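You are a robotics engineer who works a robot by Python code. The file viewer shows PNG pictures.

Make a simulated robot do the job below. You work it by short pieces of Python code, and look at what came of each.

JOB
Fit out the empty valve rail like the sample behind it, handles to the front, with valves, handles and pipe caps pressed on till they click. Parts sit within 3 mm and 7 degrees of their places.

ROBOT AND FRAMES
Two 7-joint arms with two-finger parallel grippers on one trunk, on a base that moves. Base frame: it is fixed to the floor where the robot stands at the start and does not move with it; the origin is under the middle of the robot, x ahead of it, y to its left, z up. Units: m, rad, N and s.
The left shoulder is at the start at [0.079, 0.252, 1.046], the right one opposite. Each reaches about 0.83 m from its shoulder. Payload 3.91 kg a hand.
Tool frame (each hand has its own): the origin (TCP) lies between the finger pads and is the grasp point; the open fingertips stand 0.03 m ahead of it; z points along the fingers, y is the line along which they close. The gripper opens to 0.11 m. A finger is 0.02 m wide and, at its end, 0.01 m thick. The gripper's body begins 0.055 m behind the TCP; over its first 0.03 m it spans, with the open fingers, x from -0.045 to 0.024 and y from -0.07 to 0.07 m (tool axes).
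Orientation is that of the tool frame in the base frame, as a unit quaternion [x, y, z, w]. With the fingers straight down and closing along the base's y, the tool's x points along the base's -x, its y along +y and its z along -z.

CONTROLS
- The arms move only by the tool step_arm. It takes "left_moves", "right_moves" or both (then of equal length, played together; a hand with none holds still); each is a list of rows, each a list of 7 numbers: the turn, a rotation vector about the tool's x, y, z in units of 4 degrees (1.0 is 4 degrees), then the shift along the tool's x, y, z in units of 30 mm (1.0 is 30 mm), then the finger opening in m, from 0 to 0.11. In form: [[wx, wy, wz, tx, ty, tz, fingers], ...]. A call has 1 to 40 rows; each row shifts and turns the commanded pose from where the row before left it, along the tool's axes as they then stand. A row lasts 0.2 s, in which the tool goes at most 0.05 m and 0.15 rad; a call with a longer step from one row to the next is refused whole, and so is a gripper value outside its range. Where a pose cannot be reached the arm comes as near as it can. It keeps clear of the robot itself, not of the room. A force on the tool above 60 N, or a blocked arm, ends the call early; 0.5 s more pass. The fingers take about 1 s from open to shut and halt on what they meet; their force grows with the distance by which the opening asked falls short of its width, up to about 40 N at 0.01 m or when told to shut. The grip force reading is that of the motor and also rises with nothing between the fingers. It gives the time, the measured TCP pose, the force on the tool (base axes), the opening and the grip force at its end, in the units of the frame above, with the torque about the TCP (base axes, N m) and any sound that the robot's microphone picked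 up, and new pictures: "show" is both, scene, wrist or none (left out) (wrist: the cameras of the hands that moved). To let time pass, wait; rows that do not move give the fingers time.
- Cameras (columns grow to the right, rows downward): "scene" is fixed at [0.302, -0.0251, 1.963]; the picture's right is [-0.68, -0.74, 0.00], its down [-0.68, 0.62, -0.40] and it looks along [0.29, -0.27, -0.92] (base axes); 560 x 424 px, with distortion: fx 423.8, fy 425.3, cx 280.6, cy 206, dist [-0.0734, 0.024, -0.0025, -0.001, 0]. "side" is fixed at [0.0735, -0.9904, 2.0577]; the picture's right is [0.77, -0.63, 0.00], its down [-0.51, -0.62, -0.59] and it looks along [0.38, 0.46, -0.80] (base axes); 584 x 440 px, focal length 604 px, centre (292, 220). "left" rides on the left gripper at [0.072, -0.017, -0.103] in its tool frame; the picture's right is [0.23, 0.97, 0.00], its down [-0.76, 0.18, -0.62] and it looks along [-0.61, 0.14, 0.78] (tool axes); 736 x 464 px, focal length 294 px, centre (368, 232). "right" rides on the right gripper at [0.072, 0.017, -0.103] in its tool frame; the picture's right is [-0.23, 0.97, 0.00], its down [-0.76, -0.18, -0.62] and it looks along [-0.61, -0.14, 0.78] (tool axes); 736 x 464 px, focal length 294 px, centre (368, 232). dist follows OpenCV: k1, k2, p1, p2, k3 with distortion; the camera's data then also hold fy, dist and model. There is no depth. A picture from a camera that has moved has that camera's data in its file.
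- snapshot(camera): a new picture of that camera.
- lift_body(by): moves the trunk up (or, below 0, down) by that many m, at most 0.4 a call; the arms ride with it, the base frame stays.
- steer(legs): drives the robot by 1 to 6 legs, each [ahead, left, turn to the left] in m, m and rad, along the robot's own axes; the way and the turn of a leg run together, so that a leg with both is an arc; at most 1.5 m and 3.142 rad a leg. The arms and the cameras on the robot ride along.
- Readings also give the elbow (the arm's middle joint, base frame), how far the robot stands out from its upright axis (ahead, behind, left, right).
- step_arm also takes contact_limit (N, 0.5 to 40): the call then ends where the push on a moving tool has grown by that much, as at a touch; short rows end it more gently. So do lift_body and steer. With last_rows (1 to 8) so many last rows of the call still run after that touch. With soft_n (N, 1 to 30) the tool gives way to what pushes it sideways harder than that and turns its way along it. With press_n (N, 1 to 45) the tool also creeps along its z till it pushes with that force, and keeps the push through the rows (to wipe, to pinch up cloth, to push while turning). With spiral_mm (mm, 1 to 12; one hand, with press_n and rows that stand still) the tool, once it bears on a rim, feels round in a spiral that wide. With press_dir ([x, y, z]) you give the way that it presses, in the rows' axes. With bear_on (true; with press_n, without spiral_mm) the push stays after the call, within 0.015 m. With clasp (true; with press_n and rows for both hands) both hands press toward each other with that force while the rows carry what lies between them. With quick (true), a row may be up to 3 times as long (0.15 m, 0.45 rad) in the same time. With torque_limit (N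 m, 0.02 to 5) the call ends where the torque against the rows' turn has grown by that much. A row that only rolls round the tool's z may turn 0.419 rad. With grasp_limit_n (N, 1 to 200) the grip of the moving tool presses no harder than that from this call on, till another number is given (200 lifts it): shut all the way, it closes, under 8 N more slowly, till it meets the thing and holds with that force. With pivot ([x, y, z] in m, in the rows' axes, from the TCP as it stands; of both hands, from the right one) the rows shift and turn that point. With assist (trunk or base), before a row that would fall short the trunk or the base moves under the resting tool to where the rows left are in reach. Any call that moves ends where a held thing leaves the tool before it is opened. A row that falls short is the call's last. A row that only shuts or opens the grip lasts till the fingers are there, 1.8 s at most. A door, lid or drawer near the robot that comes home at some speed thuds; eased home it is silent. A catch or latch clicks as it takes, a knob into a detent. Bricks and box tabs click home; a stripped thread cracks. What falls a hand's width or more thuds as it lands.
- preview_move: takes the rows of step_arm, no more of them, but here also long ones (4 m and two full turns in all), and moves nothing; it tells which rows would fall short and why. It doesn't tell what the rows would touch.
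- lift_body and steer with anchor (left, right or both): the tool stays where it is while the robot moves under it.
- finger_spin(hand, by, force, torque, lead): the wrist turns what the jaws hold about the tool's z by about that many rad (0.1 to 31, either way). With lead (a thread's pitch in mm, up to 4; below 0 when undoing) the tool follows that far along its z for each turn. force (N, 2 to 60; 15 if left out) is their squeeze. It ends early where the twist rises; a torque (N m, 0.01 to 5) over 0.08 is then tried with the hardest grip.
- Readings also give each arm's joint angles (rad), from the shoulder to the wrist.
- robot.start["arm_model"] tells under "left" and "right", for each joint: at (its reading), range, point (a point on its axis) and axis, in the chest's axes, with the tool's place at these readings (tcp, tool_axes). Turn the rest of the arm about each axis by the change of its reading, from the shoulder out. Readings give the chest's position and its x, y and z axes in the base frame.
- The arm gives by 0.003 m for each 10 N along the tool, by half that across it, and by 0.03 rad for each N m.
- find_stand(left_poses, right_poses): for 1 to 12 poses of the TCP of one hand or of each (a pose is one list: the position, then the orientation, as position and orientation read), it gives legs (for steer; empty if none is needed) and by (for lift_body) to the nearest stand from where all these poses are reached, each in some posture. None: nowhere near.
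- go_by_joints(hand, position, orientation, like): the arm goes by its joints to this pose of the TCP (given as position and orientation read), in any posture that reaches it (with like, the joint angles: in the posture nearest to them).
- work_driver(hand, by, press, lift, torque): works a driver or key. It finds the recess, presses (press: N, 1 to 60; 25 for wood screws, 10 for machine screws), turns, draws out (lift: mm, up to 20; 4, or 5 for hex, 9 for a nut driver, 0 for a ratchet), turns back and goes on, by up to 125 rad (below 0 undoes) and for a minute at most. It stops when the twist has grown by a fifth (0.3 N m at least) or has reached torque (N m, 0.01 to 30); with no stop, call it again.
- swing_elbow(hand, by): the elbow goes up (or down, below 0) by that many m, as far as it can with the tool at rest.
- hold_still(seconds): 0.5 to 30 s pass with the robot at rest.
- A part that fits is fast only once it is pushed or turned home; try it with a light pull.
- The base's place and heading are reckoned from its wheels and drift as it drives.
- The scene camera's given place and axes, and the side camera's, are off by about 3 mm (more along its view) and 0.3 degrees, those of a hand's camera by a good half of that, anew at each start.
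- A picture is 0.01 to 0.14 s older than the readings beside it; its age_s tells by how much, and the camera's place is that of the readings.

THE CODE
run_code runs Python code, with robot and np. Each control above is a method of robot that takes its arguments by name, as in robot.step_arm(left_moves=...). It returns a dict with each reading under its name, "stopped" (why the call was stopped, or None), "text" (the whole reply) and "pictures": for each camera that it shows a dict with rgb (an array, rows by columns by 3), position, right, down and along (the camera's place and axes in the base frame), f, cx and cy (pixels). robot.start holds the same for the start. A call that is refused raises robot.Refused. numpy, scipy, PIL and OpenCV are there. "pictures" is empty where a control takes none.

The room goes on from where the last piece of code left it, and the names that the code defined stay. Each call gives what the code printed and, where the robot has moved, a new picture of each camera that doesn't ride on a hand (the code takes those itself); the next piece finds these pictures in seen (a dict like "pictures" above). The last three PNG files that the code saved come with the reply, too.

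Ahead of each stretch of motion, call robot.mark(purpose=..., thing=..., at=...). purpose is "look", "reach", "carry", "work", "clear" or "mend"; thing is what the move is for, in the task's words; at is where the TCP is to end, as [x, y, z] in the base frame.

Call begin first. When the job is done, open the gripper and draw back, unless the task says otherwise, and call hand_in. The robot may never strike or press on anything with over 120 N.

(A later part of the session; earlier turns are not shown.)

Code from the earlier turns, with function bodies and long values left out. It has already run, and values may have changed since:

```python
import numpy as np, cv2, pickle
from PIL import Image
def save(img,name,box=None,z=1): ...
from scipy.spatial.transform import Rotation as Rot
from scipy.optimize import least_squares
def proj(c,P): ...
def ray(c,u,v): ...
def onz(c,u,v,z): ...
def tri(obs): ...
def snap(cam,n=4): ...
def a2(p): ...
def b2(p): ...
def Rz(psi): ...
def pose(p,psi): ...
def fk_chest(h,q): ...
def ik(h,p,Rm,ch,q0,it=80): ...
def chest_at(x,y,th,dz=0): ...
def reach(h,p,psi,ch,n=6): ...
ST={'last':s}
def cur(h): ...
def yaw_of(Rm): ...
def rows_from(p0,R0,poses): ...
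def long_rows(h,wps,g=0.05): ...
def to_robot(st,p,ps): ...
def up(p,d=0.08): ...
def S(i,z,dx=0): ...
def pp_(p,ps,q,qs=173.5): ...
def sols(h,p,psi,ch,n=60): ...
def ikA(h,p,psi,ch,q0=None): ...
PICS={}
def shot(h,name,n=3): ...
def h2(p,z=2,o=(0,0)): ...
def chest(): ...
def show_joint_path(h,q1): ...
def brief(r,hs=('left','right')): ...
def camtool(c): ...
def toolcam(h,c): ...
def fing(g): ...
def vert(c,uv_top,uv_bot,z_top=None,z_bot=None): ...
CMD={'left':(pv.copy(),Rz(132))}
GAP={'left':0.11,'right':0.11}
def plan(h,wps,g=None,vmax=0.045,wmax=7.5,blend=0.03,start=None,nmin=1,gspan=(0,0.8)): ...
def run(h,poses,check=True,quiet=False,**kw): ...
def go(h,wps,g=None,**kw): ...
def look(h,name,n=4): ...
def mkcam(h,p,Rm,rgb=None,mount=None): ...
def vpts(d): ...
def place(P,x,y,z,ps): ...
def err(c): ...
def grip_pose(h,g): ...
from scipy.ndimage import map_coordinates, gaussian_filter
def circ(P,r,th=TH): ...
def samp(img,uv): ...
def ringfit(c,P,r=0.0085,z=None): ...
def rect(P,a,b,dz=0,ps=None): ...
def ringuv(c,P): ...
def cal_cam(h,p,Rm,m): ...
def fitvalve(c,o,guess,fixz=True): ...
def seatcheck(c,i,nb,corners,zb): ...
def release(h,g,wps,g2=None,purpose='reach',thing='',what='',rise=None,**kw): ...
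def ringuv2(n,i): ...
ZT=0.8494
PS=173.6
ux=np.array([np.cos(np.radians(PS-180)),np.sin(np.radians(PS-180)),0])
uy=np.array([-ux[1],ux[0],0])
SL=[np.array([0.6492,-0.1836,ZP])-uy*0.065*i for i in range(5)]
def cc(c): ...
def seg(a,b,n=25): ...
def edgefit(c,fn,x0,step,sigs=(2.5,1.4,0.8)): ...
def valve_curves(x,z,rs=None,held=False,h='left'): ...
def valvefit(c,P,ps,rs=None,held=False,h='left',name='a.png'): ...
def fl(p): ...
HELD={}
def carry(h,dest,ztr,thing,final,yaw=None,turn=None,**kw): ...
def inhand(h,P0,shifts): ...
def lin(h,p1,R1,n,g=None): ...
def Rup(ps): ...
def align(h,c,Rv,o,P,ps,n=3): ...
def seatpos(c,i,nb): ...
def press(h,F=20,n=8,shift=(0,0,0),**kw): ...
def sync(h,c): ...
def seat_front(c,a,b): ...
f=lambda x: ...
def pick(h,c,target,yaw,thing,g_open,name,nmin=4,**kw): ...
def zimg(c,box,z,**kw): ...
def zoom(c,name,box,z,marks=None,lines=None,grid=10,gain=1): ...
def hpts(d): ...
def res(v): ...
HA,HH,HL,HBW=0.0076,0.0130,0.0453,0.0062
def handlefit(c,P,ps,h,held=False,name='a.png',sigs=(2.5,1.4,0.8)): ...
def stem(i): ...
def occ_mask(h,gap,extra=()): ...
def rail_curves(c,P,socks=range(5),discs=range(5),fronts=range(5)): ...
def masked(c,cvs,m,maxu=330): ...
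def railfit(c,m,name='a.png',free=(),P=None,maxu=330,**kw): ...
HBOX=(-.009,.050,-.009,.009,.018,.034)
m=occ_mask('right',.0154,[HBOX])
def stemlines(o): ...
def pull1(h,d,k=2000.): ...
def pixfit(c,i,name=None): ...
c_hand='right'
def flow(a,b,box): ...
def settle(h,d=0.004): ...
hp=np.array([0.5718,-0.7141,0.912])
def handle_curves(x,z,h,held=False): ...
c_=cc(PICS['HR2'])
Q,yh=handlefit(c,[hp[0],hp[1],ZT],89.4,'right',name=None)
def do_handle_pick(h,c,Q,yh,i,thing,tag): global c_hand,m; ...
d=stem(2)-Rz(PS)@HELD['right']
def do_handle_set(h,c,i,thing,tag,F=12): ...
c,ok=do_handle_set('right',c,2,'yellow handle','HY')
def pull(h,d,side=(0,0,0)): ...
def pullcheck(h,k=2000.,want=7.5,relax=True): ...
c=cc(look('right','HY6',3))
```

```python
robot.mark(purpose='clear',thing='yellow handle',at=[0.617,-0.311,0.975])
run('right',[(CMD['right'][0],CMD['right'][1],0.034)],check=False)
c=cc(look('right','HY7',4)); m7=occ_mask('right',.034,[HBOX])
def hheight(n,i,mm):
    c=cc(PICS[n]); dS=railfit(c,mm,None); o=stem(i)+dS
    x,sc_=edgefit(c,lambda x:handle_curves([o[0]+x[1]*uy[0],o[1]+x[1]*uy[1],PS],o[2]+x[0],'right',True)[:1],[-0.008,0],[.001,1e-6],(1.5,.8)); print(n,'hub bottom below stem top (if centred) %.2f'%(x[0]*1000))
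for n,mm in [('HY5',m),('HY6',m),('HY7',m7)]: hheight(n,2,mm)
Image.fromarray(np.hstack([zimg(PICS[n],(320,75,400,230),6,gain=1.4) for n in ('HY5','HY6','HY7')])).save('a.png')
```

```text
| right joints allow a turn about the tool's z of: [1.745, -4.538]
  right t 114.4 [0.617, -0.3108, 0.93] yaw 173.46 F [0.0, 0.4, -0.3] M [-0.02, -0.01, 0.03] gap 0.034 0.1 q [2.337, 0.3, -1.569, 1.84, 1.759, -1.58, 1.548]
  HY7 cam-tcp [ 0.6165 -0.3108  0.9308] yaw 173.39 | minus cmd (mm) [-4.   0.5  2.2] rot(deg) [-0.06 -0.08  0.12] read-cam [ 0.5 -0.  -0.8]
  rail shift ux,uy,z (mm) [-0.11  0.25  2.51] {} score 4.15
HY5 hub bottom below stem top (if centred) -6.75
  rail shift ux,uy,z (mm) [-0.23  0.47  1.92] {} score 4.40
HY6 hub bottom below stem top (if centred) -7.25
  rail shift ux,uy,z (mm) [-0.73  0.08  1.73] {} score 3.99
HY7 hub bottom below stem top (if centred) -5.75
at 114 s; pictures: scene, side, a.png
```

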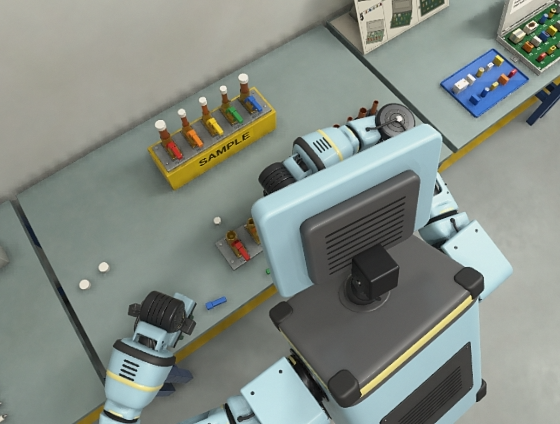

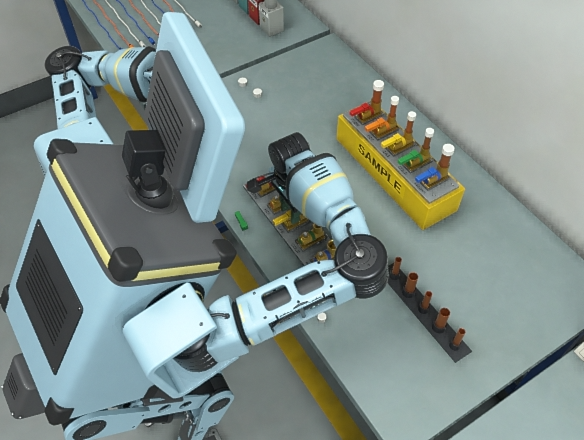

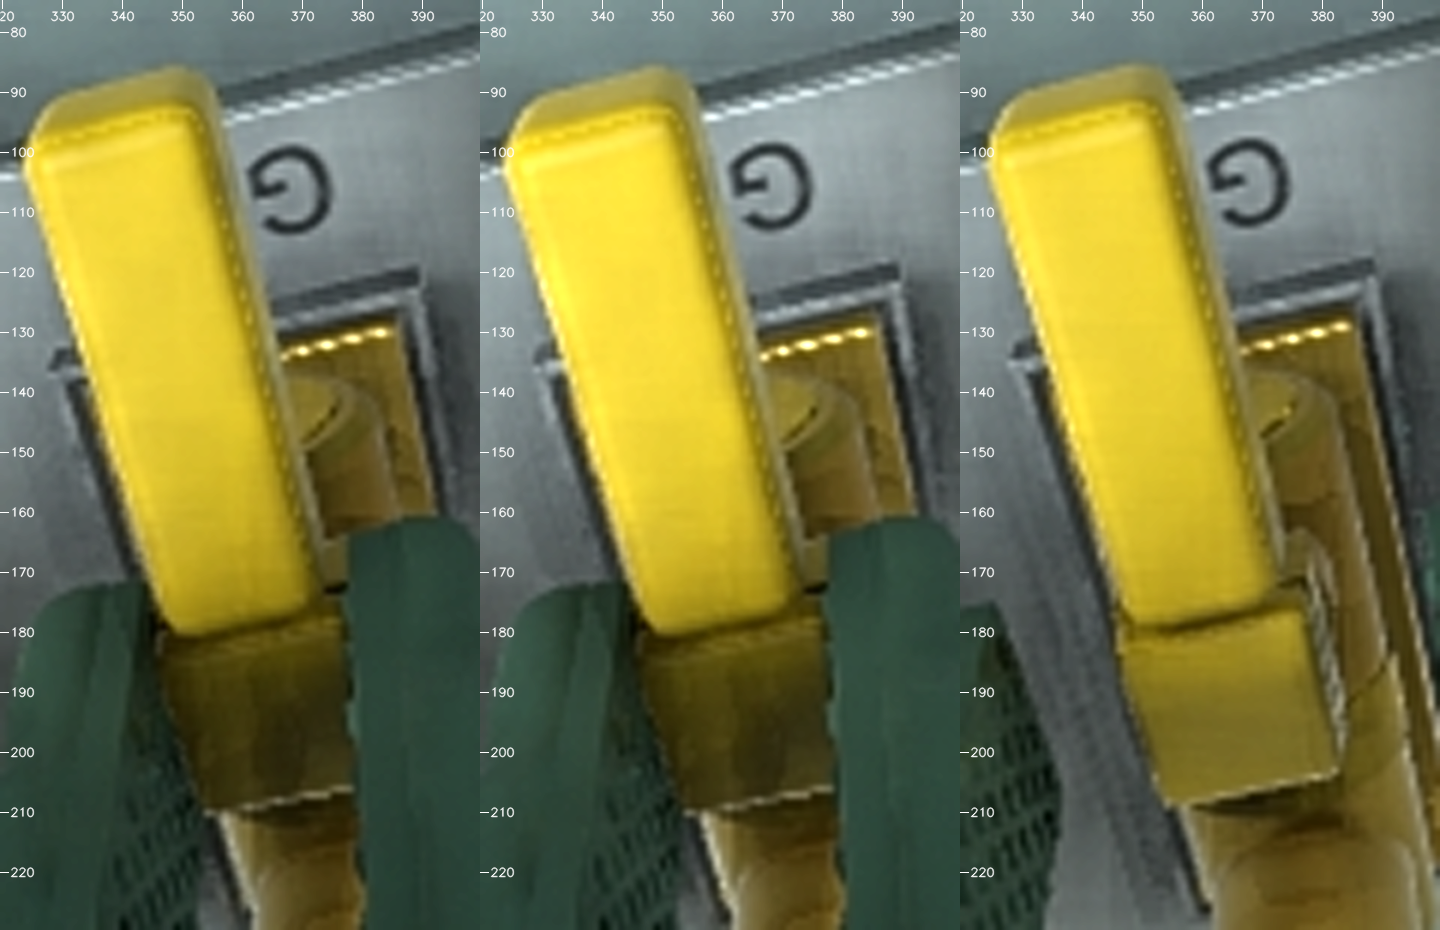

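```python
def track(A,B_,uv,w=12):
    u,v_=int(round(uv[0])),int(round(uv[1])); g=lambda c:gaussian_filter(c['rgb'].astype(np.float32).mean(2),0.7)
    a=g(A)[v_-w:v_+w,u-w:u+w].copy(); W=np.array([[1,0,u-w],[0,1,v_-w]],np.float32)
    try: cc_,W=cv2.findTransformECC(a,g(B_),W,cv2.MOTION_TRANSLATION,(3,100,1e-6),None,1)
    except cv2.error: return None
    return W[:,2]-[u-w,v_-w] if cc_>0.9 else None
def relpose(na,nb,mm):
    A,B_=cc(PICS[na]),cc(PICS[nb]); dS=railfit(A,mm,None); obs_=[]
    for i in range(5):
        for q in [(.035,.0177,0),(.035,-.0177,0),(.017,0,.037),(-.018,0,.046),(.03,0,.017),(.046,0,0)]:
            P=place(q,*(SL[i]+dS),PS)[0]; uv=proj(A,P)[0]
            if 20<uv[0]<716 and 20<uv[1]<300 and not mm[int(uv[1])-8:int(uv[1])+8,int(uv[0])-8:int(uv[0])+8].any():
                d=track(A,B_,uv)
                if d is not None: obs_.append((P,uv+d))
    def cam(x):
        Rr=Rot.from_rotvec(x[3:]/100).as_matrix(); d=dict(A); d['position']=A['position']+x[:3]/1000
        for k in('right','down','along'): d[k]=Rr@A[k]
        return d
    r=least_squares(lambda x:np.concatenate([proj(cam(x),P)[0]-uv for P,uv in obs_]),np.zeros(6),loss='soft_l1',f_scale=.1)
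    C=cam(r.x); Rr=Rot.from_rotvec(r.x[3:]/100).as_matrix(); dT=C['position']+Rr@(A['p']+A['R']@[0,0,.03]-A['position'])-(A['p']+A['R']@[0,0,.03])
    print('  ',na,'->',nb,len(obs_),'pts; fingertip point moved ux,uy,z',(np.array([dT@ux,dT@uy,dT[2]])*1000).round(2),'rot',np.degrees(r.x[3:]/100).round(2),'rms',np.std(r.fun).round(2)); return A,C,B_
relpose('HY5','HY6',m)
A,C,B_=relpose('HY5','HY7',m7|m)
o=A['p']+A['R']@HELD['right']
for q in [(HL-.002,0,.011),(HA,0,HH),(-HA,0,HH)]:
    P=place(q,*o,PS)[0]; ua=proj(A,P)[0]; print(q,'predicted if seated',(proj(C,P)[0]-ua).round(2),'if 1 mm up',(proj(C,P+[0,0,.001])[0]-ua).round(2),'seen',track(A,B_,ua,8))
for n in ('HY5','HY6','HY7'):
    g=PICS[n]['rgb'].astype(float).mean(2); print(n,g[202:214,366:370].mean(1).round(0),g[174:186,358:362].mean(1).round(0))
relpose('HR9','HR10',m); relpose('HR5','HR6',m); relpose('HR5','HR7',m);
```

```text
rail shift ux,uy,z (mm) [-0.11  0.25  2.51] {} score 4.15
   HY5 -> HY6 23 pts; fingertip point moved ux,uy,z [0.02 0.01 1.34] rot [-0.07  0.14 -0.  ] rms 0.27
  rail shift ux,uy,z (mm) [-0.11  0.22  2.57] {} score 4.06
   HY5 -> HY7 21 pts; fingertip point moved ux,uy,z [-0.04  0.15  2.66] rot [ 0.09 -0.01 -0.01] rms 1.3
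(0.0433, 0, 0.011) predicted if seated [ 0.21 -1.62] if 1 mm up [ 0.01 -0.95] seen [-0.0042 -0.6524]
(0.0076, 0, 0.013) predicted if seated [-0.14 -2.61] if 1 mm up [-0.18 -1.59] seen None
(-0.0076, 0, 0.013) predicted if seated [-0.24 -2.82] if 1 mm up [-0.24 -1.73] seen None
HY5 [22. 22. 23. 24. 24. 34. 55. 18. 15. 17. 20. 30.] [75. 72. 71. 61. 51. 34. 30. 42. 46. 49. 42. 38.]
HY6 [25. 24. 25. 27. 26. 36. 59. 24. 23. 24. 26. 33.] [83. 78. 77. 67. 56. 37. 36. 48. 50. 55. 47. 44.]
HY7 [64. 66. 65. 67. 81. 42. 14. 21. 22. 38. 44. 47.] [89. 89. 76. 61. 35. 33. 60. 68. 78. 79. 76. 77.]
  rail shift ux,uy,z (mm) [0.42 1.52 1.01] {} score 4.83
   HR9 -> HR10 14 pts; fingertip point moved ux,uy,z [ 0.17 -0.14  2.1 ] rot [-0.15  0.14  0.04] rms 0.1
  rail shift ux,uy,z (mm) [-0.74  0.11  1.91] {} score 4.78
   HR5 -> HR6 17 pts; fingertip point moved ux,uy,z [0.03 0.51 0.22] rot [-0.41  0.05  0.04] rms 0.38
  rail shift ux,uy,z (mm) [-0.74  0.11  1.91] {} score 4.78
   HR5 -> HR7 15 pts; fingertip point moved ux,uy,z [-0.56  1.07  3.26] rot [-0.14  0.1   0.07] rms 0.32
at 114 s; pictures: none, as the robot has not moved
```

```python
robot.mark(purpose='mend',thing='yellow handle',at=[0.617,-0.311,0.929])
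p,Rm=CMD['right']
r=run('right',[(p,Rm,0.0),(p-[0,0,.003],Rm,0.0),(p-[0,0,.0065],Rm,0.0),(p-[0,0,.0065],Rm,0.0),(p-[0,0,.0065],Rm,0.0)],check=False)
c=cc(look('right','HY8',3)); relpose('HY7','HY8',m7|m);
```

```text
| right joints allow a turn about the tool's z of: [1.745, -4.538]
  right t 116.0 [0.6159, -0.3106, 0.9281] yaw 173.46 F [0.1, -1.3, 13.0] M [-0.02, 0.1, 0.01] gap 0.015 40.2 q [2.332, 0.3, -1.569, 1.84, 1.754, -1.578, 1.548]
  HY8 cam-tcp [ 0.6181 -0.3114  0.929 ] yaw 173.44 | minus cmd (mm) [-2.5 -0.1  6.9] rot(deg) [ 0.01 -0.16  0.08] read-cam [-2.2  0.8 -0.9]
  rail shift ux,uy,z (mm) [-0.68  0.16  1.6 ] {} score 3.95
   HY7 -> HY8 23 pts; fingertip point moved ux,uy,z [ 0.03 -0.   -1.3 ] rot [ 0.02 -0.05 -0.03] rms 0.32
at 116 s; pictures: scene, side
```

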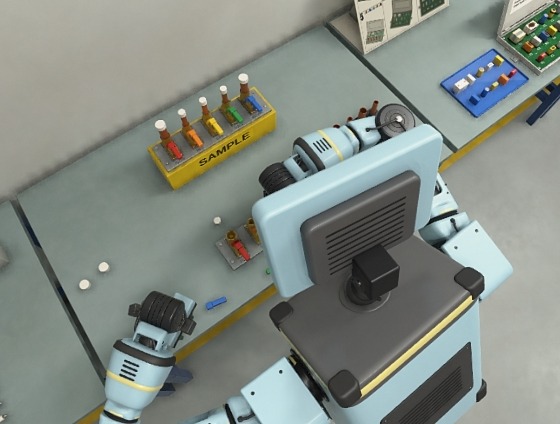

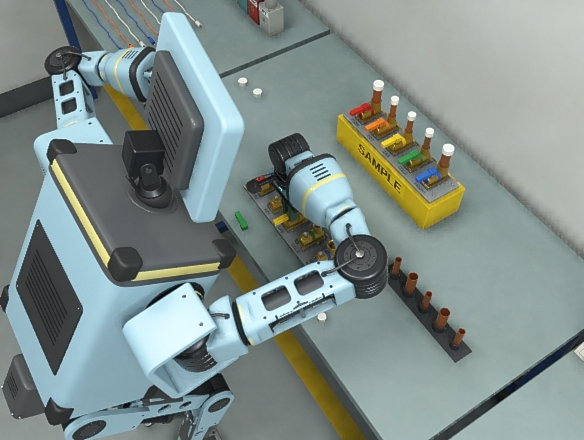

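```python
def unload(h,k=2100.,left=1.5):
    p,Rm=CMD[h]; F=ST['last'][h+'_contact_force'][2]; z=ST['last'][h+'_position'][2]; d=max(0,(F-left)/k)
    run(h,[(p+[0,0,d/2],Rm,GAP[h]),(p+[0,0,d],Rm,GAP[h])],check=False,quiet=True); CMD[h]=(np.r_[p[:2],z],Rm)
robot.mark(purpose='clear',thing='yellow handle',at=[0.617,-0.311,0.98])
unload('right'); CMD['right']=(np.r_[0.6175,-0.311,0.928],CMD['right'][1])
p=CMD['right'][0]; pp4=np.array([0.6985,-0.727,0.966])
r=release('right',0.034,[([p[0],p[1],0.99],PS),([pp4[0],pp4[1],0.99],PS),(pp4,PS)],0.036,thing='large pipe',what='yellow handle')
c=cc(look('right','P1',4)); save(c['rgb'],'c.png',None,2)
zoom(PICS['HY5'],'a.png',(590,20,736,190),7)
```

```text
| right joints allow a turn about the tool's z of: [2.443, -3.316]
  right t 120.4 [0.6998, -0.7275, 0.9659] yaw 173.69 F [-0.7, -0.3, -0.2] M [0.01, 0.02, 0.01] gap 0.0361 0.0 q [2.339, 1.007, -1.541, 1.417, 1.648, -1.777, 0.424]
  P1 cam-tcp [ 0.6988 -0.7288  0.9678] yaw 173.62 | minus cmd (mm) [ 0.3 -1.8  1.8] rot(deg) [-0.06  0.08 -0.02] read-cam [ 1.   1.3 -1.9]
at 120 s; pictures: scene, side, c.png, a.png
```

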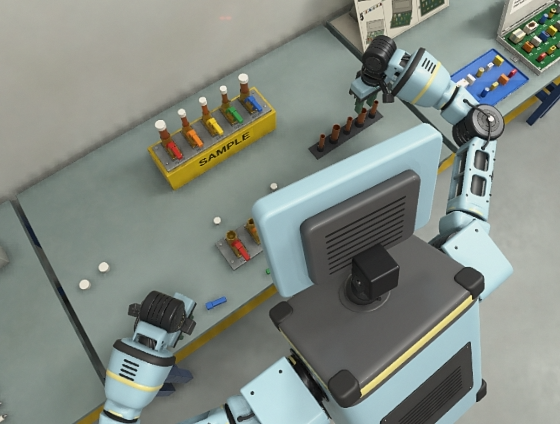

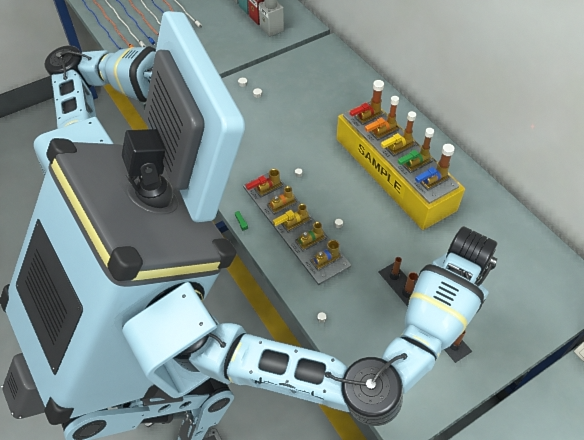

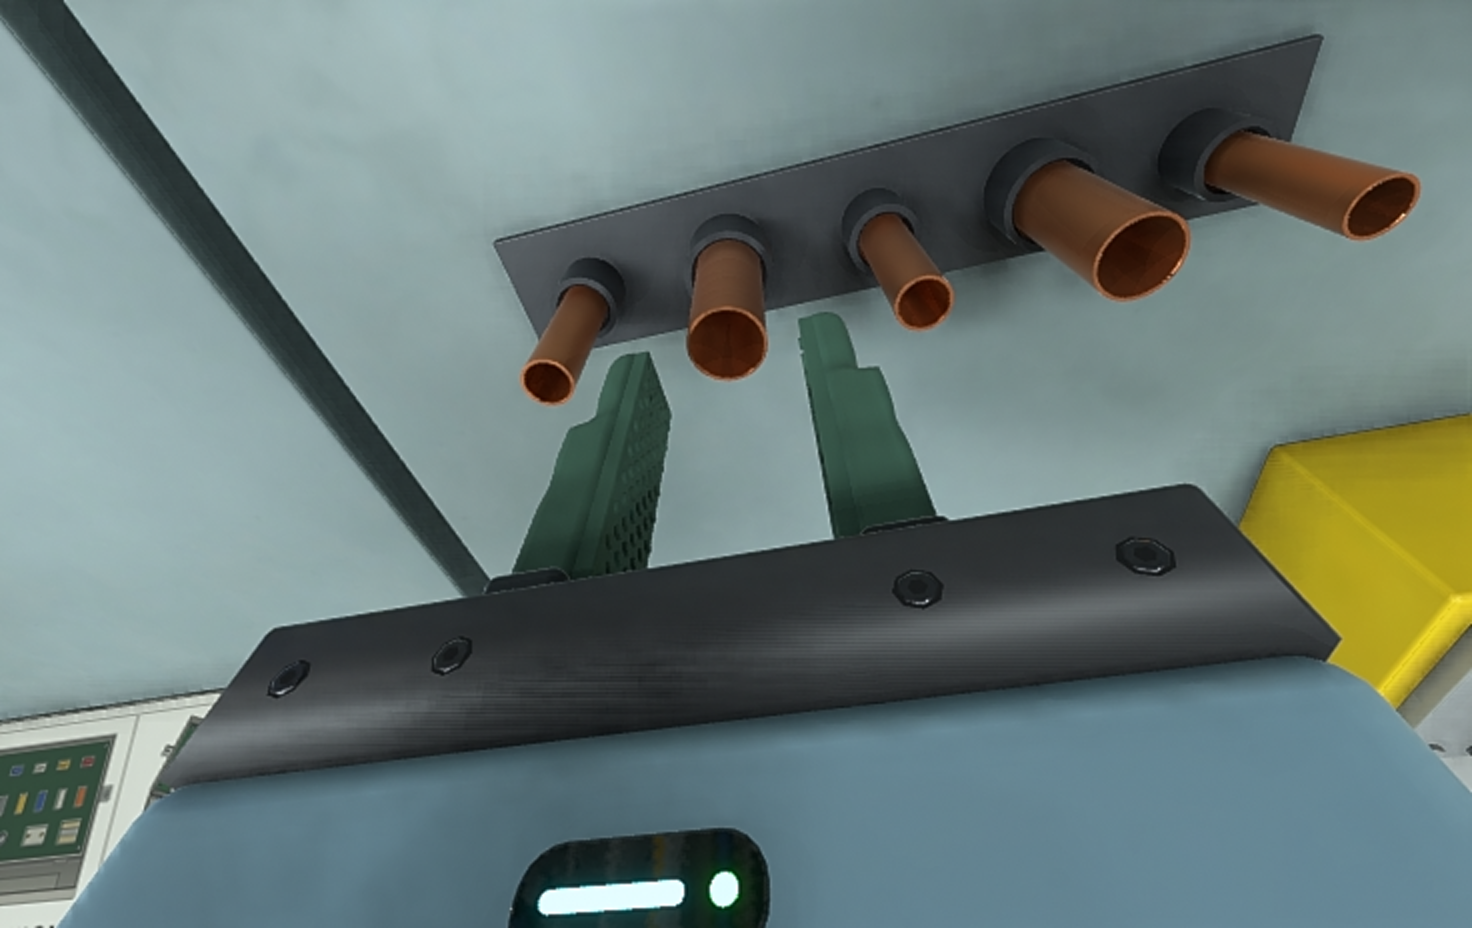

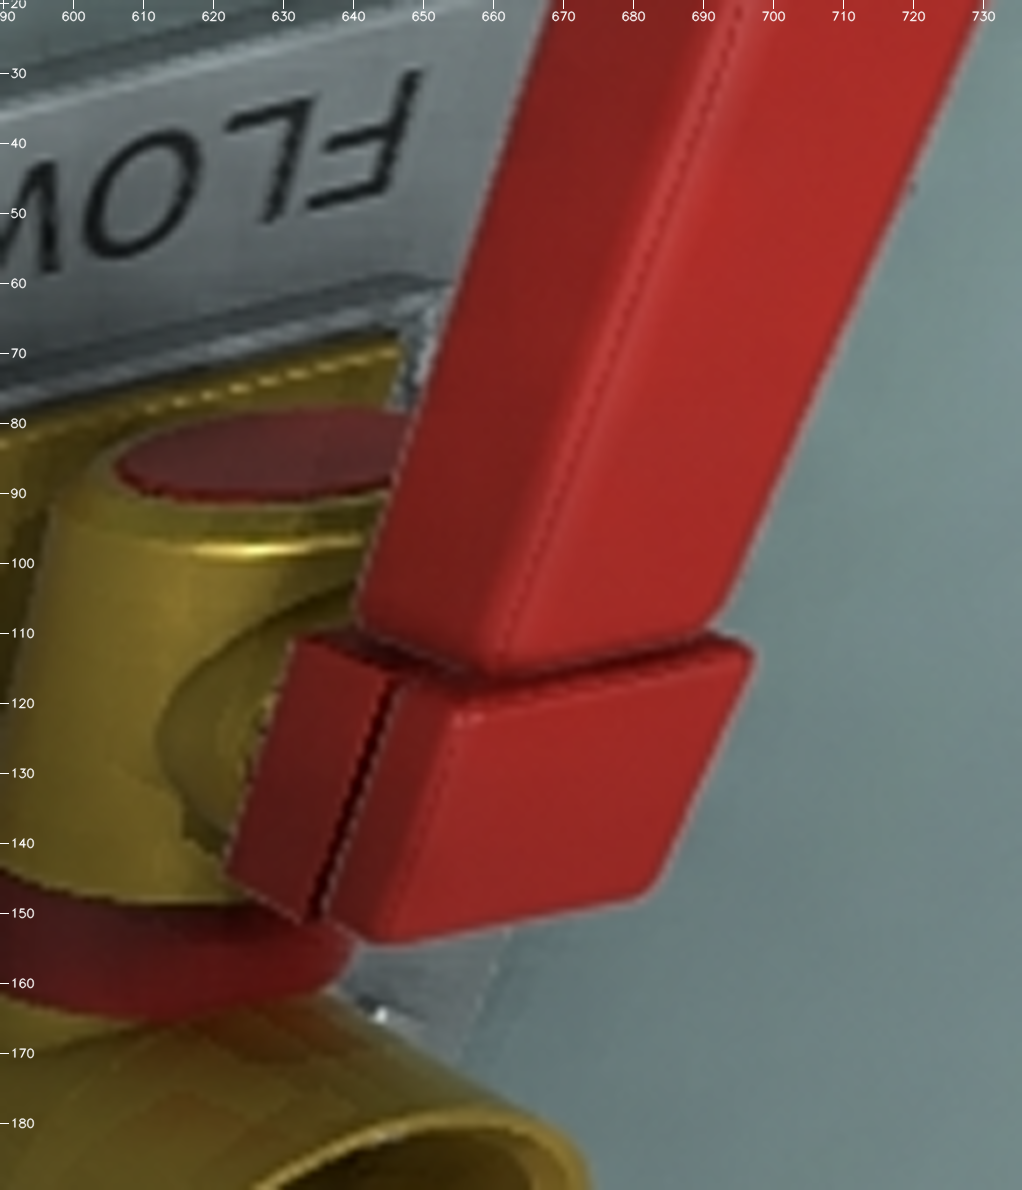

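```python
c=cc(look('left','HO1b',4)); Q,yh=handlefit(c,[.5701,.0549,ZT],22.4,'left',name='c.png')
c=do_handle_pick('left',c,Q,yh,1,'orange handle','HO')
d=stem(1)-Rz(PS)@HELD['left']
carry('left',d+[0,0,0.007],0.968,'orange handle',d-[0,0,.0075])
c=cc(look('left','HO3',4)); e=pixfit(c,1,'a.png')
Image.fromarray(np.hstack([zimg(PICS[n],(335,70,425,230),6,gain=1.3) for n in ('HO2','HO3')])).save('c.png')
```

```text
HO1b cam-tcp [0.5686 0.052  0.9109] yaw 23.97 | minus cmd (mm) [ 0.  -0.5 -1.1] rot(deg) [-0.09 -0.15  0.03] read-cam [-0.   1.   1.4]
  handle [0.5697 0.0539 0.8494] yaw 21.61 score 4.87 in tool [ 1.75 -0.95 62.2 ] dyaw -2.36
  | left joints allow a turn about the tool's z of: [1.222, -4.538]
  left t 122.0 [0.5685, 0.055, 0.8825] yaw 21.90 F [-0.7, 0.3, -1.1] M [-0.04, -0.02, -0.01] gap 0.0151 39.7 q [1.991, 1.435, -1.325, 2.402, 1.628, -1.649, -1.688]
  HO2 cam-tcp [0.5679 0.054  0.8838] yaw 21.93 | minus cmd (mm) [-1.8  0.1  1.3] rot(deg) [-0.05 -0.22 -0.29] read-cam [ 0.6  1.  -1.3]
  handle [0.5685 0.0539 0.8494] yaw 22.86 score 5.16 in tool [ 0.16  0.59 33.74] dyaw 0.92
  | left joints allow a turn about the tool's z of: [4.538, -1.571]
  left t 127.4 [0.625, -0.2462, 0.9403] yaw 173.46 F [-0.3, -0.3, -0.1] M [-0.02, 0.02, 0.03] gap 0.015 39.8 q [2.327, 0.398, -1.522, 1.901, 1.766, -1.63, 1.504]
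  HO3 cam-tcp [ 0.6248 -0.2461  0.9407] yaw 173.44 | minus cmd (mm) [-0.4  0.8 -0.5] rot(deg) [-0.07 -0.05  0.16] read-cam [ 0.2 -0.1 -0.4]
  rail shift ux,uy,z (mm) [-0.09 -0.58  0.42] {} score 4.10
  hub to stem 0.23 -1.32 5.92
at 127 s; pictures: scene, side, b.png, a.png, c.png
```

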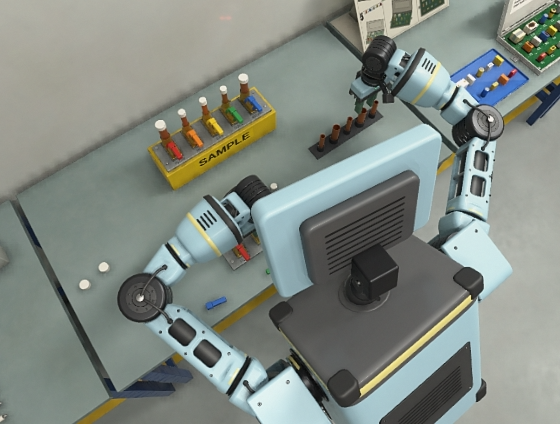

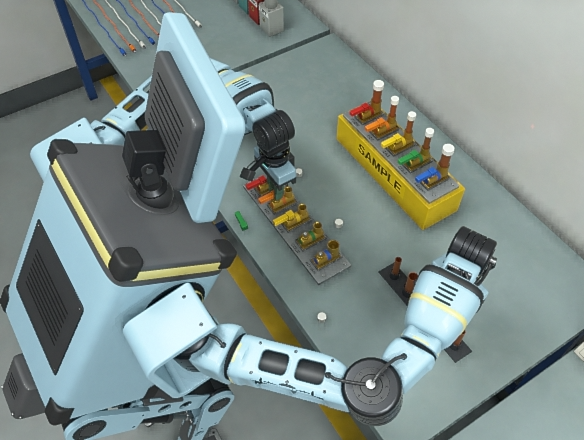

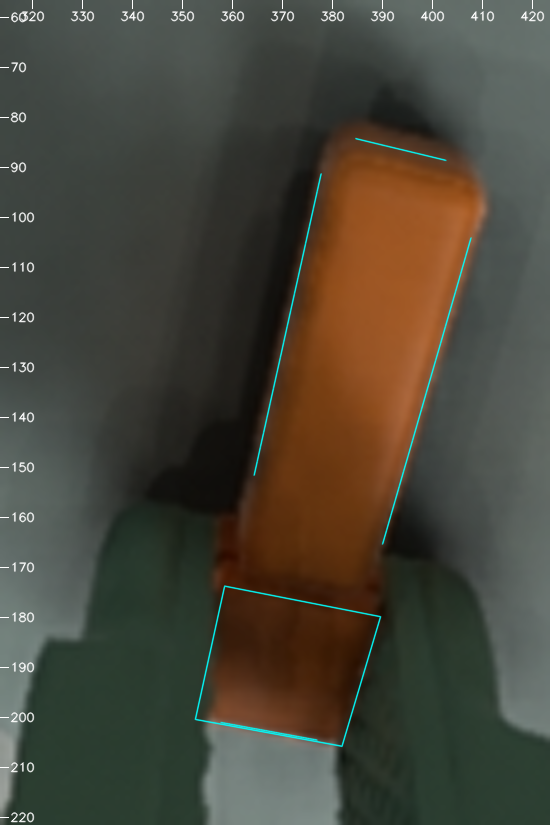

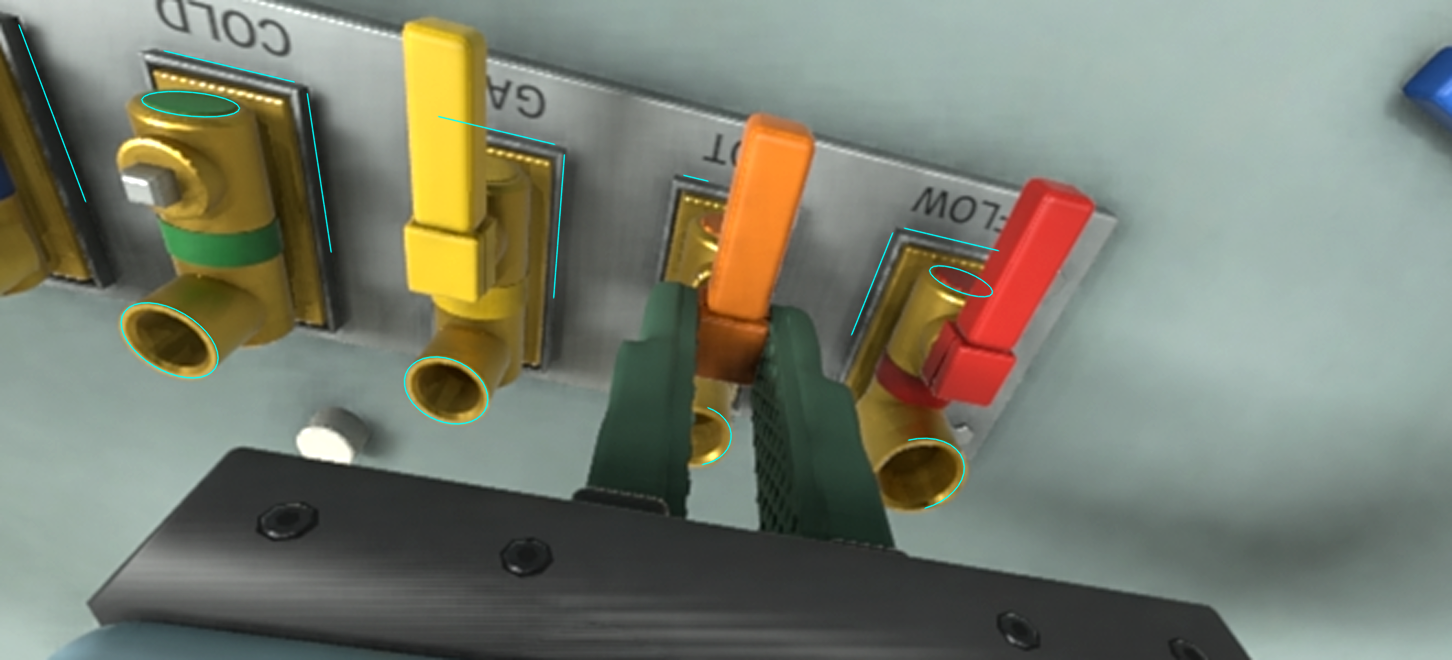

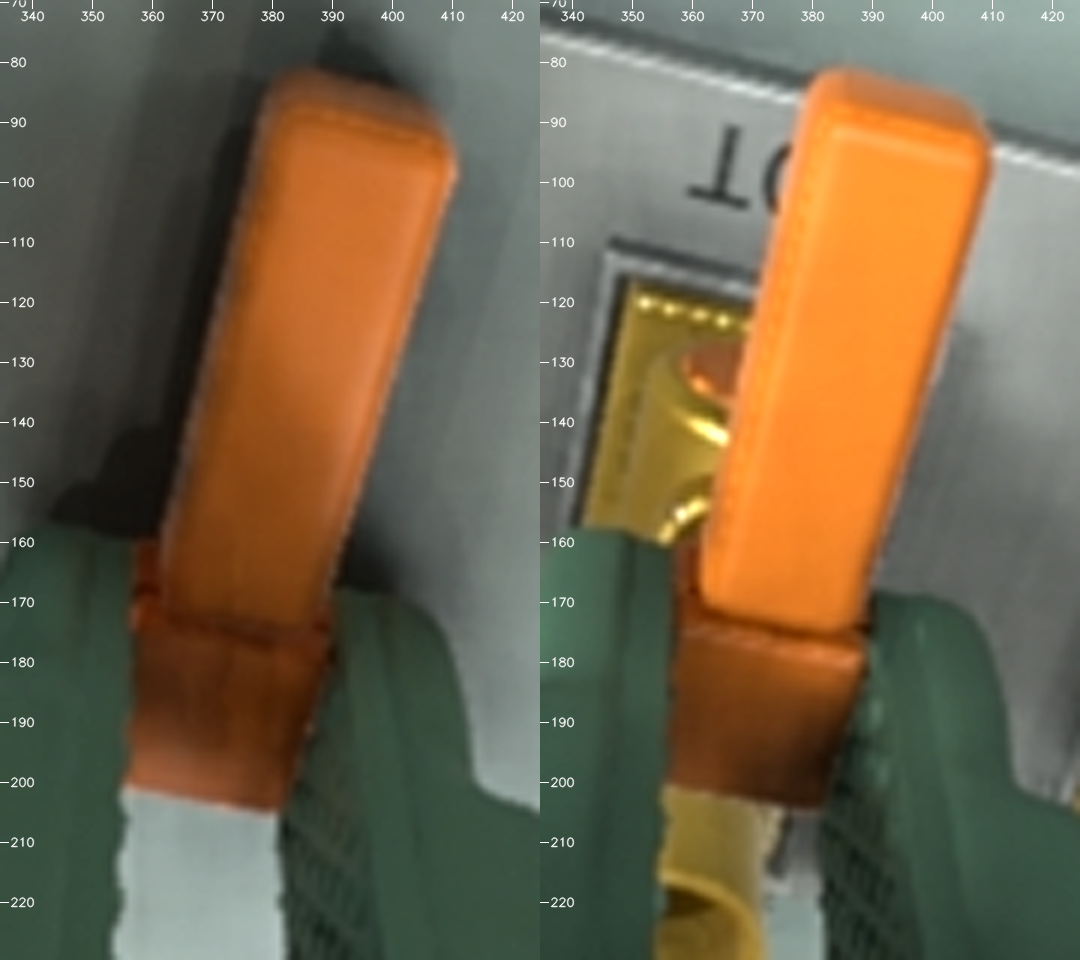

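```python
HELD['left'][1]=0.0001; HELD['left'][0]+=0.0005
def hub_lines(o,dz): 
    return [place(rect((0,0,dz+HH),HA,HA,0,0),*o,PS),place(rect((0,0,dz),HA,HA,0,0),*o,PS)]
c=cc(PICS['HO3']); dS=railfit(c,m,None); ims=[]
for i in (2,0):
    u=proj(c,stem(i))[0].astype(int); b=(u[0]-35,u[1]-35,u[0]+35,u[1]+30)
    ims.append(np.vstack([zimg(c,b,9,grid=5),zimg(c,b,9,grid=0,lines=hub_lines(stem(i)+dS,-0.008))]))
Image.fromarray(np.hstack(ims)).save('a.png')
c_=cc(PICS['HY5']); d_=railfit(c_,occ_mask('right',.0154,[HBOX]),None); zoom(c_,'b.png',(605,95,710,170),8,lines=hub_lines(stem(0)+d_,-0.008))
```

```text
rail shift ux,uy,z (mm) [-0.09 -0.58  0.42] {} score 4.10
  rail shift ux,uy,z (mm) [-0.11  0.25  2.51] {} score 4.15
at 127 s; pictures: a.png, b.png
```

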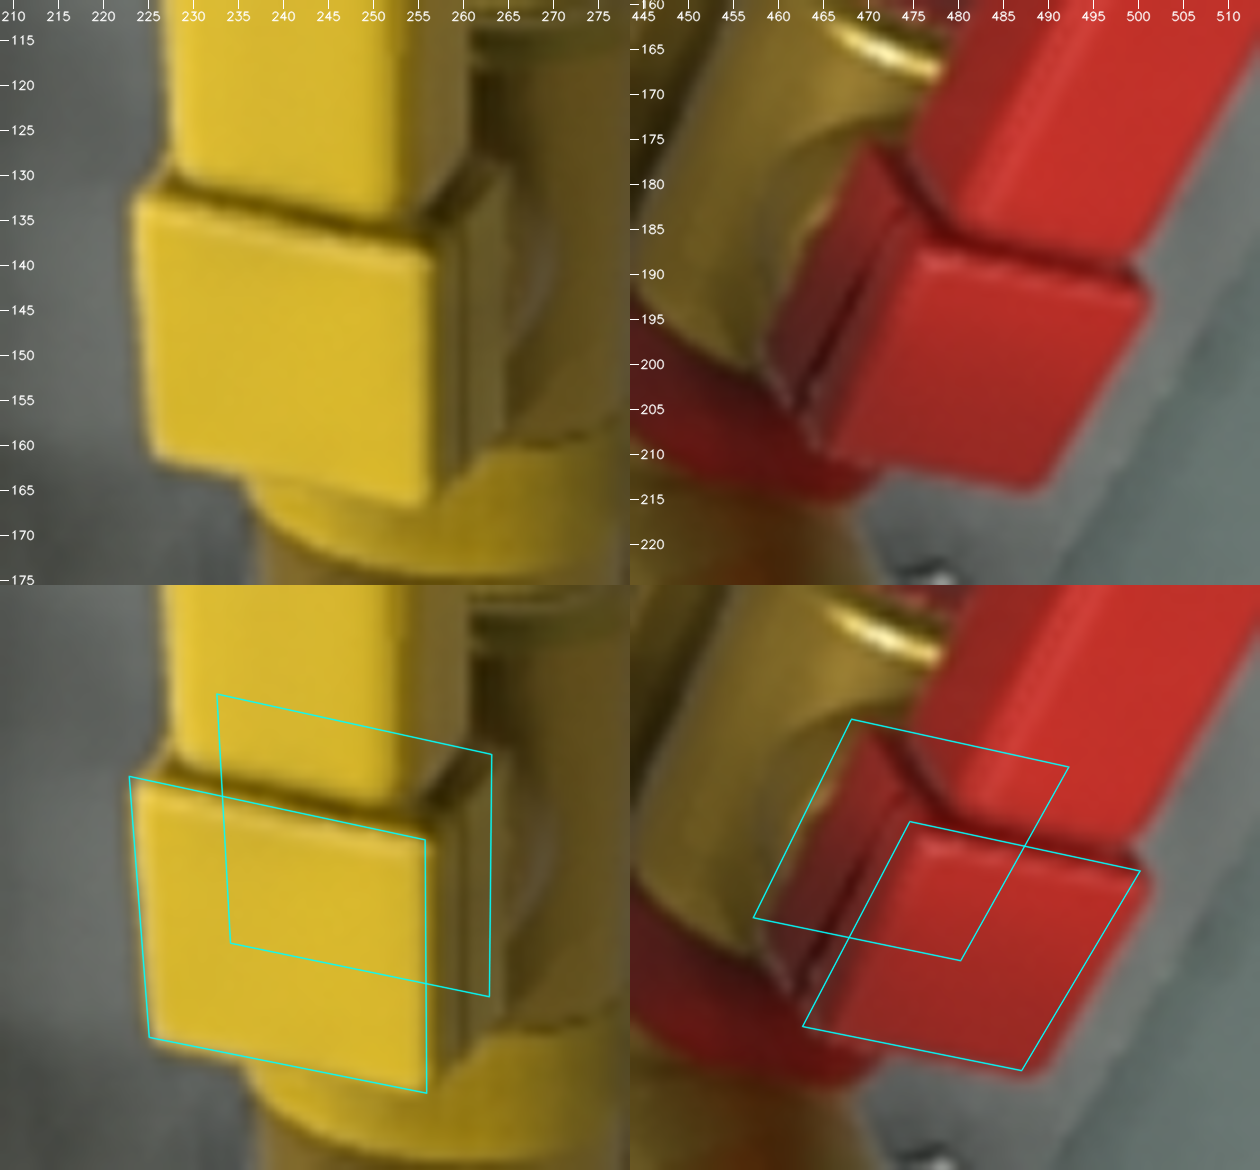

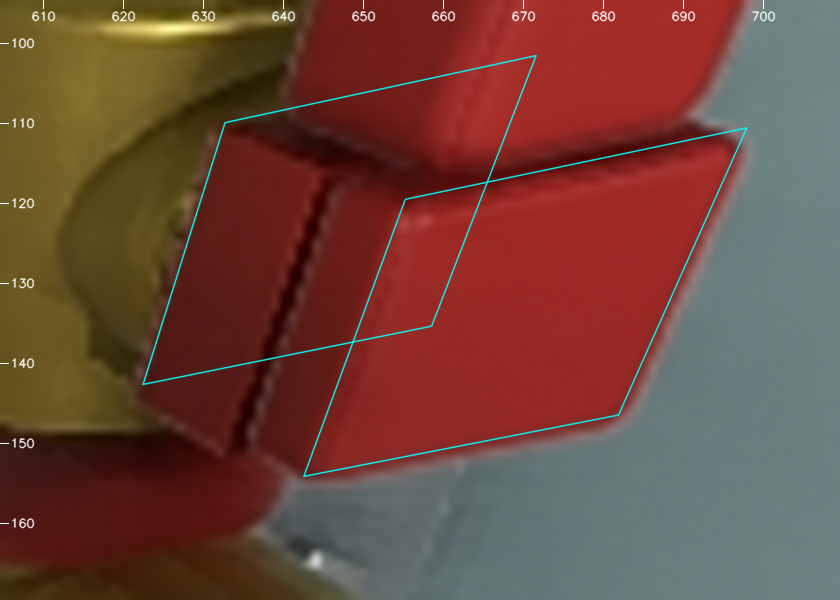

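```python
def do_handle_set(h,c,i,thing,tag,F=12,bias=(0,0)):
    b=ux*bias[0]+uy*bias[1]; e=pixfit(c,i)+b
    r=go(h,[(CMD[h][0]+e+[0,0,0.0025],yaw_of(CMD[h][1])+PS+.1-yaw_of(c['R']))],nmin=2)
    c=cc(look(h,tag+'4',3)); e=pixfit(c,i)+b
    if np.linalg.norm(e[:2])>0.0016: print('not pressed'); return c,False
    robot.mark(purpose='work',thing=thing,at=fl(CMD[h][0]-[0,0,.0105]))
    r=press(h,F,8,np.r_[e[:2],0]*0.7)
    c=cc(look(h,tag+'5',3)); e=pixfit(c,i)
    return c,('snap' in str(r.get('heard')) and e[2]>0.0065)
c,ok=do_handle_set('left',c,1,'orange handle','HO',bias=(0,0.0003)); print(ok); zoom(c,'a.png',(315,55,445,230),5,gain=1.2)
```

```text
rail shift ux,uy,z (mm) [-0.09 -0.58  0.42] {} score 4.10
  hub to stem 0.73 -0.84 5.92
  | left joints allow a turn about the tool's z of: [4.538, -1.745]
  left t 128.1 [0.6253, -0.2464, 0.9371] yaw 174.04 F [0.3, -0.8, -0.3] M [-0.04, -0.02, 0.01] gap 0.015 39.5 q [2.321, 0.398, -1.524, 1.902, 1.761, -1.627, 1.515]
  HO4 cam-tcp [ 0.6243 -0.2462  0.9382] yaw 174.07 | minus cmd (mm) [-1.5  1.3  0.4] rot(deg) [-0.06  0.05 -0.21] read-cam [ 1.  -0.2 -1.1]
  rail shift ux,uy,z (mm) [ 0.1  -0.28  0.1 ] {} score 4.05
  hub to stem 1.06 -0.38 3.39
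  | left joints allow a turn about the tool's z of: [4.538, -1.745] / heard: snap, pop
  left t 129.9 [0.6256, -0.247, 0.9268] yaw 173.93 F [0.8, 2.5, 13.7] M [0.1, 0.04, 0.0] gap 0.015 40.3 q [2.3, 0.398, -1.536, 1.908, 1.731, -1.613, 1.515]
  HO5 cam-tcp [ 0.625  -0.2456  0.9275] yaw 174.03 | minus cmd (mm) [ -1.6   2.1 -10.2] rot(deg) [-0.12 -0.16 -0.16] read-cam [ 0.6 -1.4 -0.7]
  rail shift ux,uy,z (mm) [-0.79 -0.28  1.53] {} score 3.98
  hub to stem -0.45 -0.48 -8.51
True
at 130 s; pictures: scene, side, a.png
```

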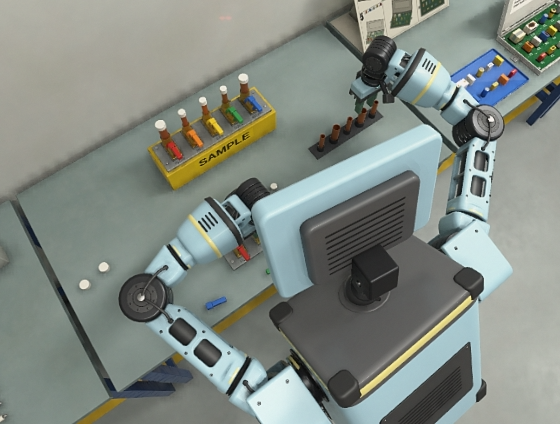

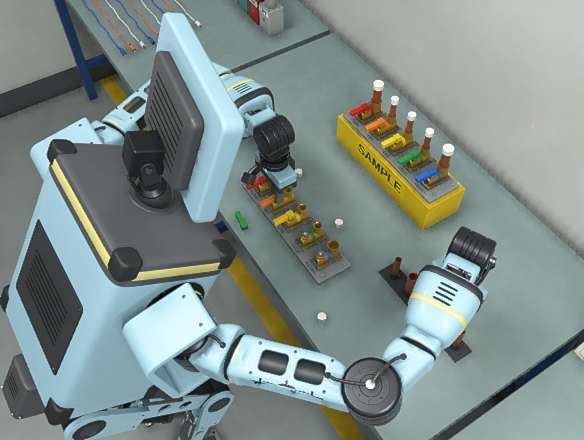

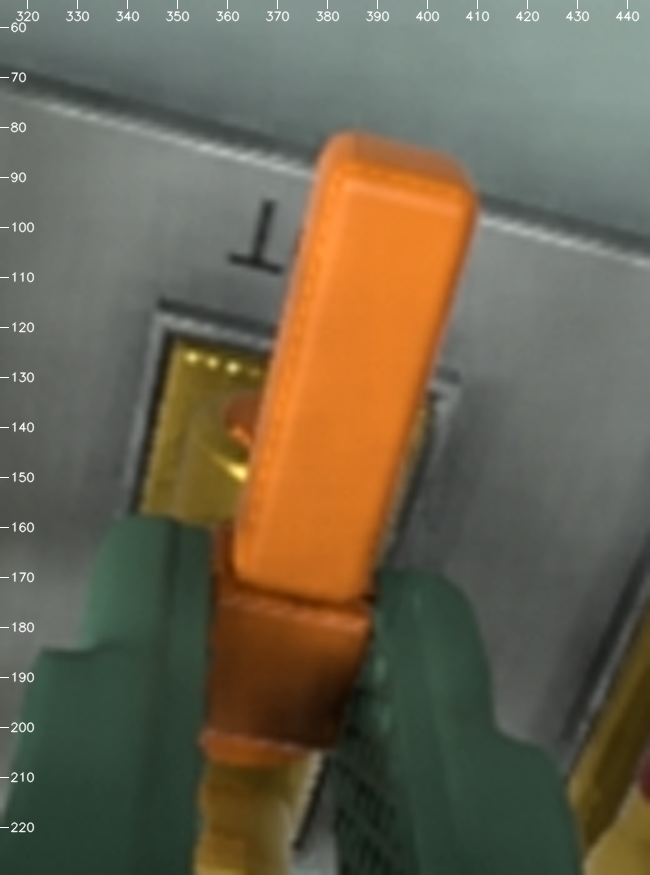

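```python
def leave(h,what,wps,g,g2,thing,ztop):
    robot.mark(purpose='clear',thing=what,at=fl(np.r_[CMD[h][0][:2],ztop]))
    c=cc(PICS[list(PICS)[-1]]); unload(h); CMD[h]=(c['p'].copy(),CMD[h][1]); p=CMD[h][0]
    return release(h,g,[([p[0],p[1],ztop],yaw_of(CMD[h][1]))]+wps,g2,thing=thing,what=what)
hp=np.array([0.5747,-0.027,0.912])
r=leave('left','orange handle',[([hp[0],hp[1],0.955],249.3),(hp,249.3)],0.034,0.038,'blue handle',0.98)
c=cc(look('left','HB1',4)); Q,yh=handlefit(c,[hp[0],hp[1],ZT],249.3,'left',name='a.png')
```

```text
| left joints allow a turn about the tool's z of: [5.585, -0.349]
  left t 134.4 [0.5758, -0.0281, 0.9106] yaw 249.13 F [0.5, 0.2, 0.2] M [-0.02, -0.03, -0.03] gap 0.0372 0.0 q [2.365, 1.145, -1.62, 2.386, 1.744, -1.606, 2.555]
  HB1 cam-tcp [ 0.5749 -0.0277  0.9109] yaw 249.13 | minus cmd (mm) [ 0.2 -0.7 -1.1] rot(deg) [-0.01  0.21  0.17] read-cam [ 0.9 -0.4 -0.3]
  handle [ 0.5725 -0.026   0.8494] yaw 250.91 score 4.34 in tool [-1.02  3.38 61.37] dyaw 1.78
at 134 s; pictures: scene, side, a.png
```

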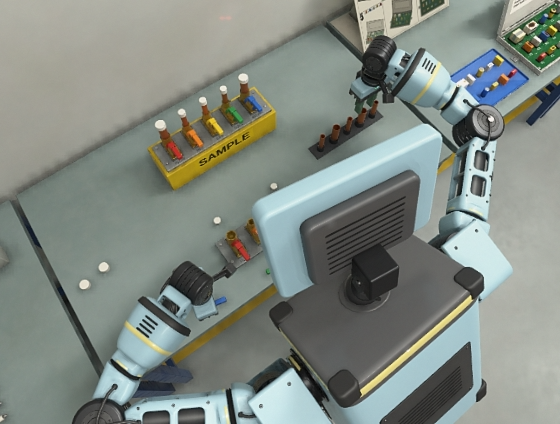

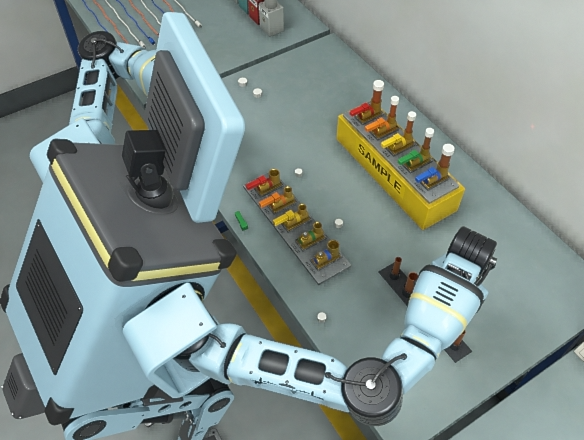

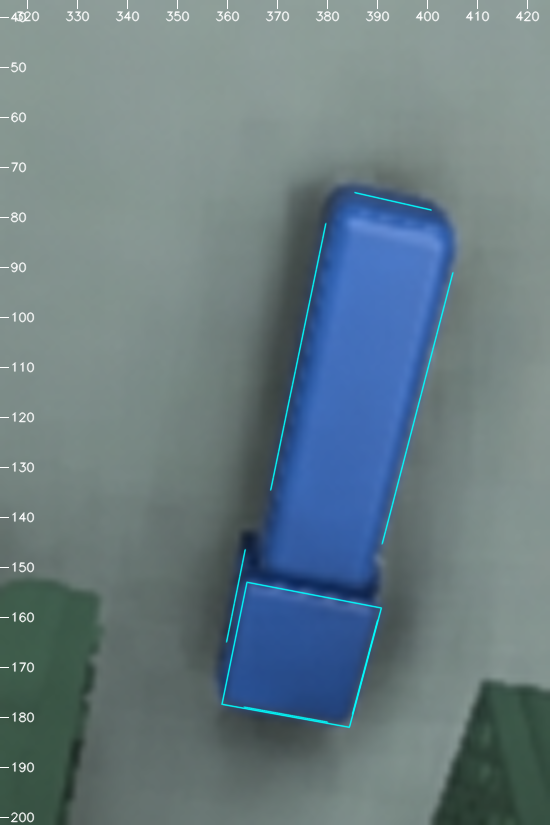

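```python
c=do_handle_pick('left',c,Q+[0.0004,0,0],yh-0.5,4,'blue handle','HB')
HELD['left'][1]=0.0001; HELD['left'][0]+=0.0007
d=stem(4)-Rz(PS)@HELD['left']
carry('left',d+[0,0,0.007],0.965,'blue handle',d-[0,0,.0075])
c=cc(look('left','HB3',4)); e=pixfit(c,4,'a.png')
Image.fromarray(np.hstack([zimg(PICS[n],(335,70,425,230),5,gain=1.3) for n in ('HB2','HB3')])).save('c.png')
```

```text
| left joints allow a turn about the tool's z of: [5.585, -0.349]
  left t 135.9 [0.5738, -0.0257, 0.8834] yaw 250.37 F [0.1, 0.1, 0.4] M [-0.02, 0.01, 0.0] gap 0.0151 40.2 q [2.304, 1.162, -1.651, 2.409, 1.662, -1.564, 2.578]
  HB2 cam-tcp [ 0.5724 -0.0249  0.8823] yaw 250.39 | minus cmd (mm) [-0.5  1.  -0.2] rot(deg) [0.08 0.18 0.19] read-cam [ 1.4 -0.8  1.1]
  handle [ 0.5728 -0.0257  0.8494] yaw 250.06 score 3.86 in tool [ 0.35  0.2  33.47] dyaw -0.33
  | left joints allow a turn about the tool's z of: [4.538, -0.698]
  left t 139.4 [0.6059, -0.4397, 0.9407] yaw 173.35 F [1.3, 0.7, -0.9] M [0.02, -0.02, 0.0] gap 0.015 40.2 q [2.325, -0.192, -1.532, 1.323, 1.74, -1.618, 1.513]
  HB3 cam-tcp [ 0.6038 -0.4407  0.9405] yaw 173.47 | minus cmd (mm) [-0.5 -0.4 -0.3] rot(deg) [ 0.03 -0.2   0.13] read-cam [2.1 1.  0.2]
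  rail shift ux,uy,z (mm) [ 0.1  -0.13  1.96] {} score 3.22
  hub to stem -0.5 -0.26 4.79
at 139 s; pictures: scene, side, b.png, a.png, c.png
```

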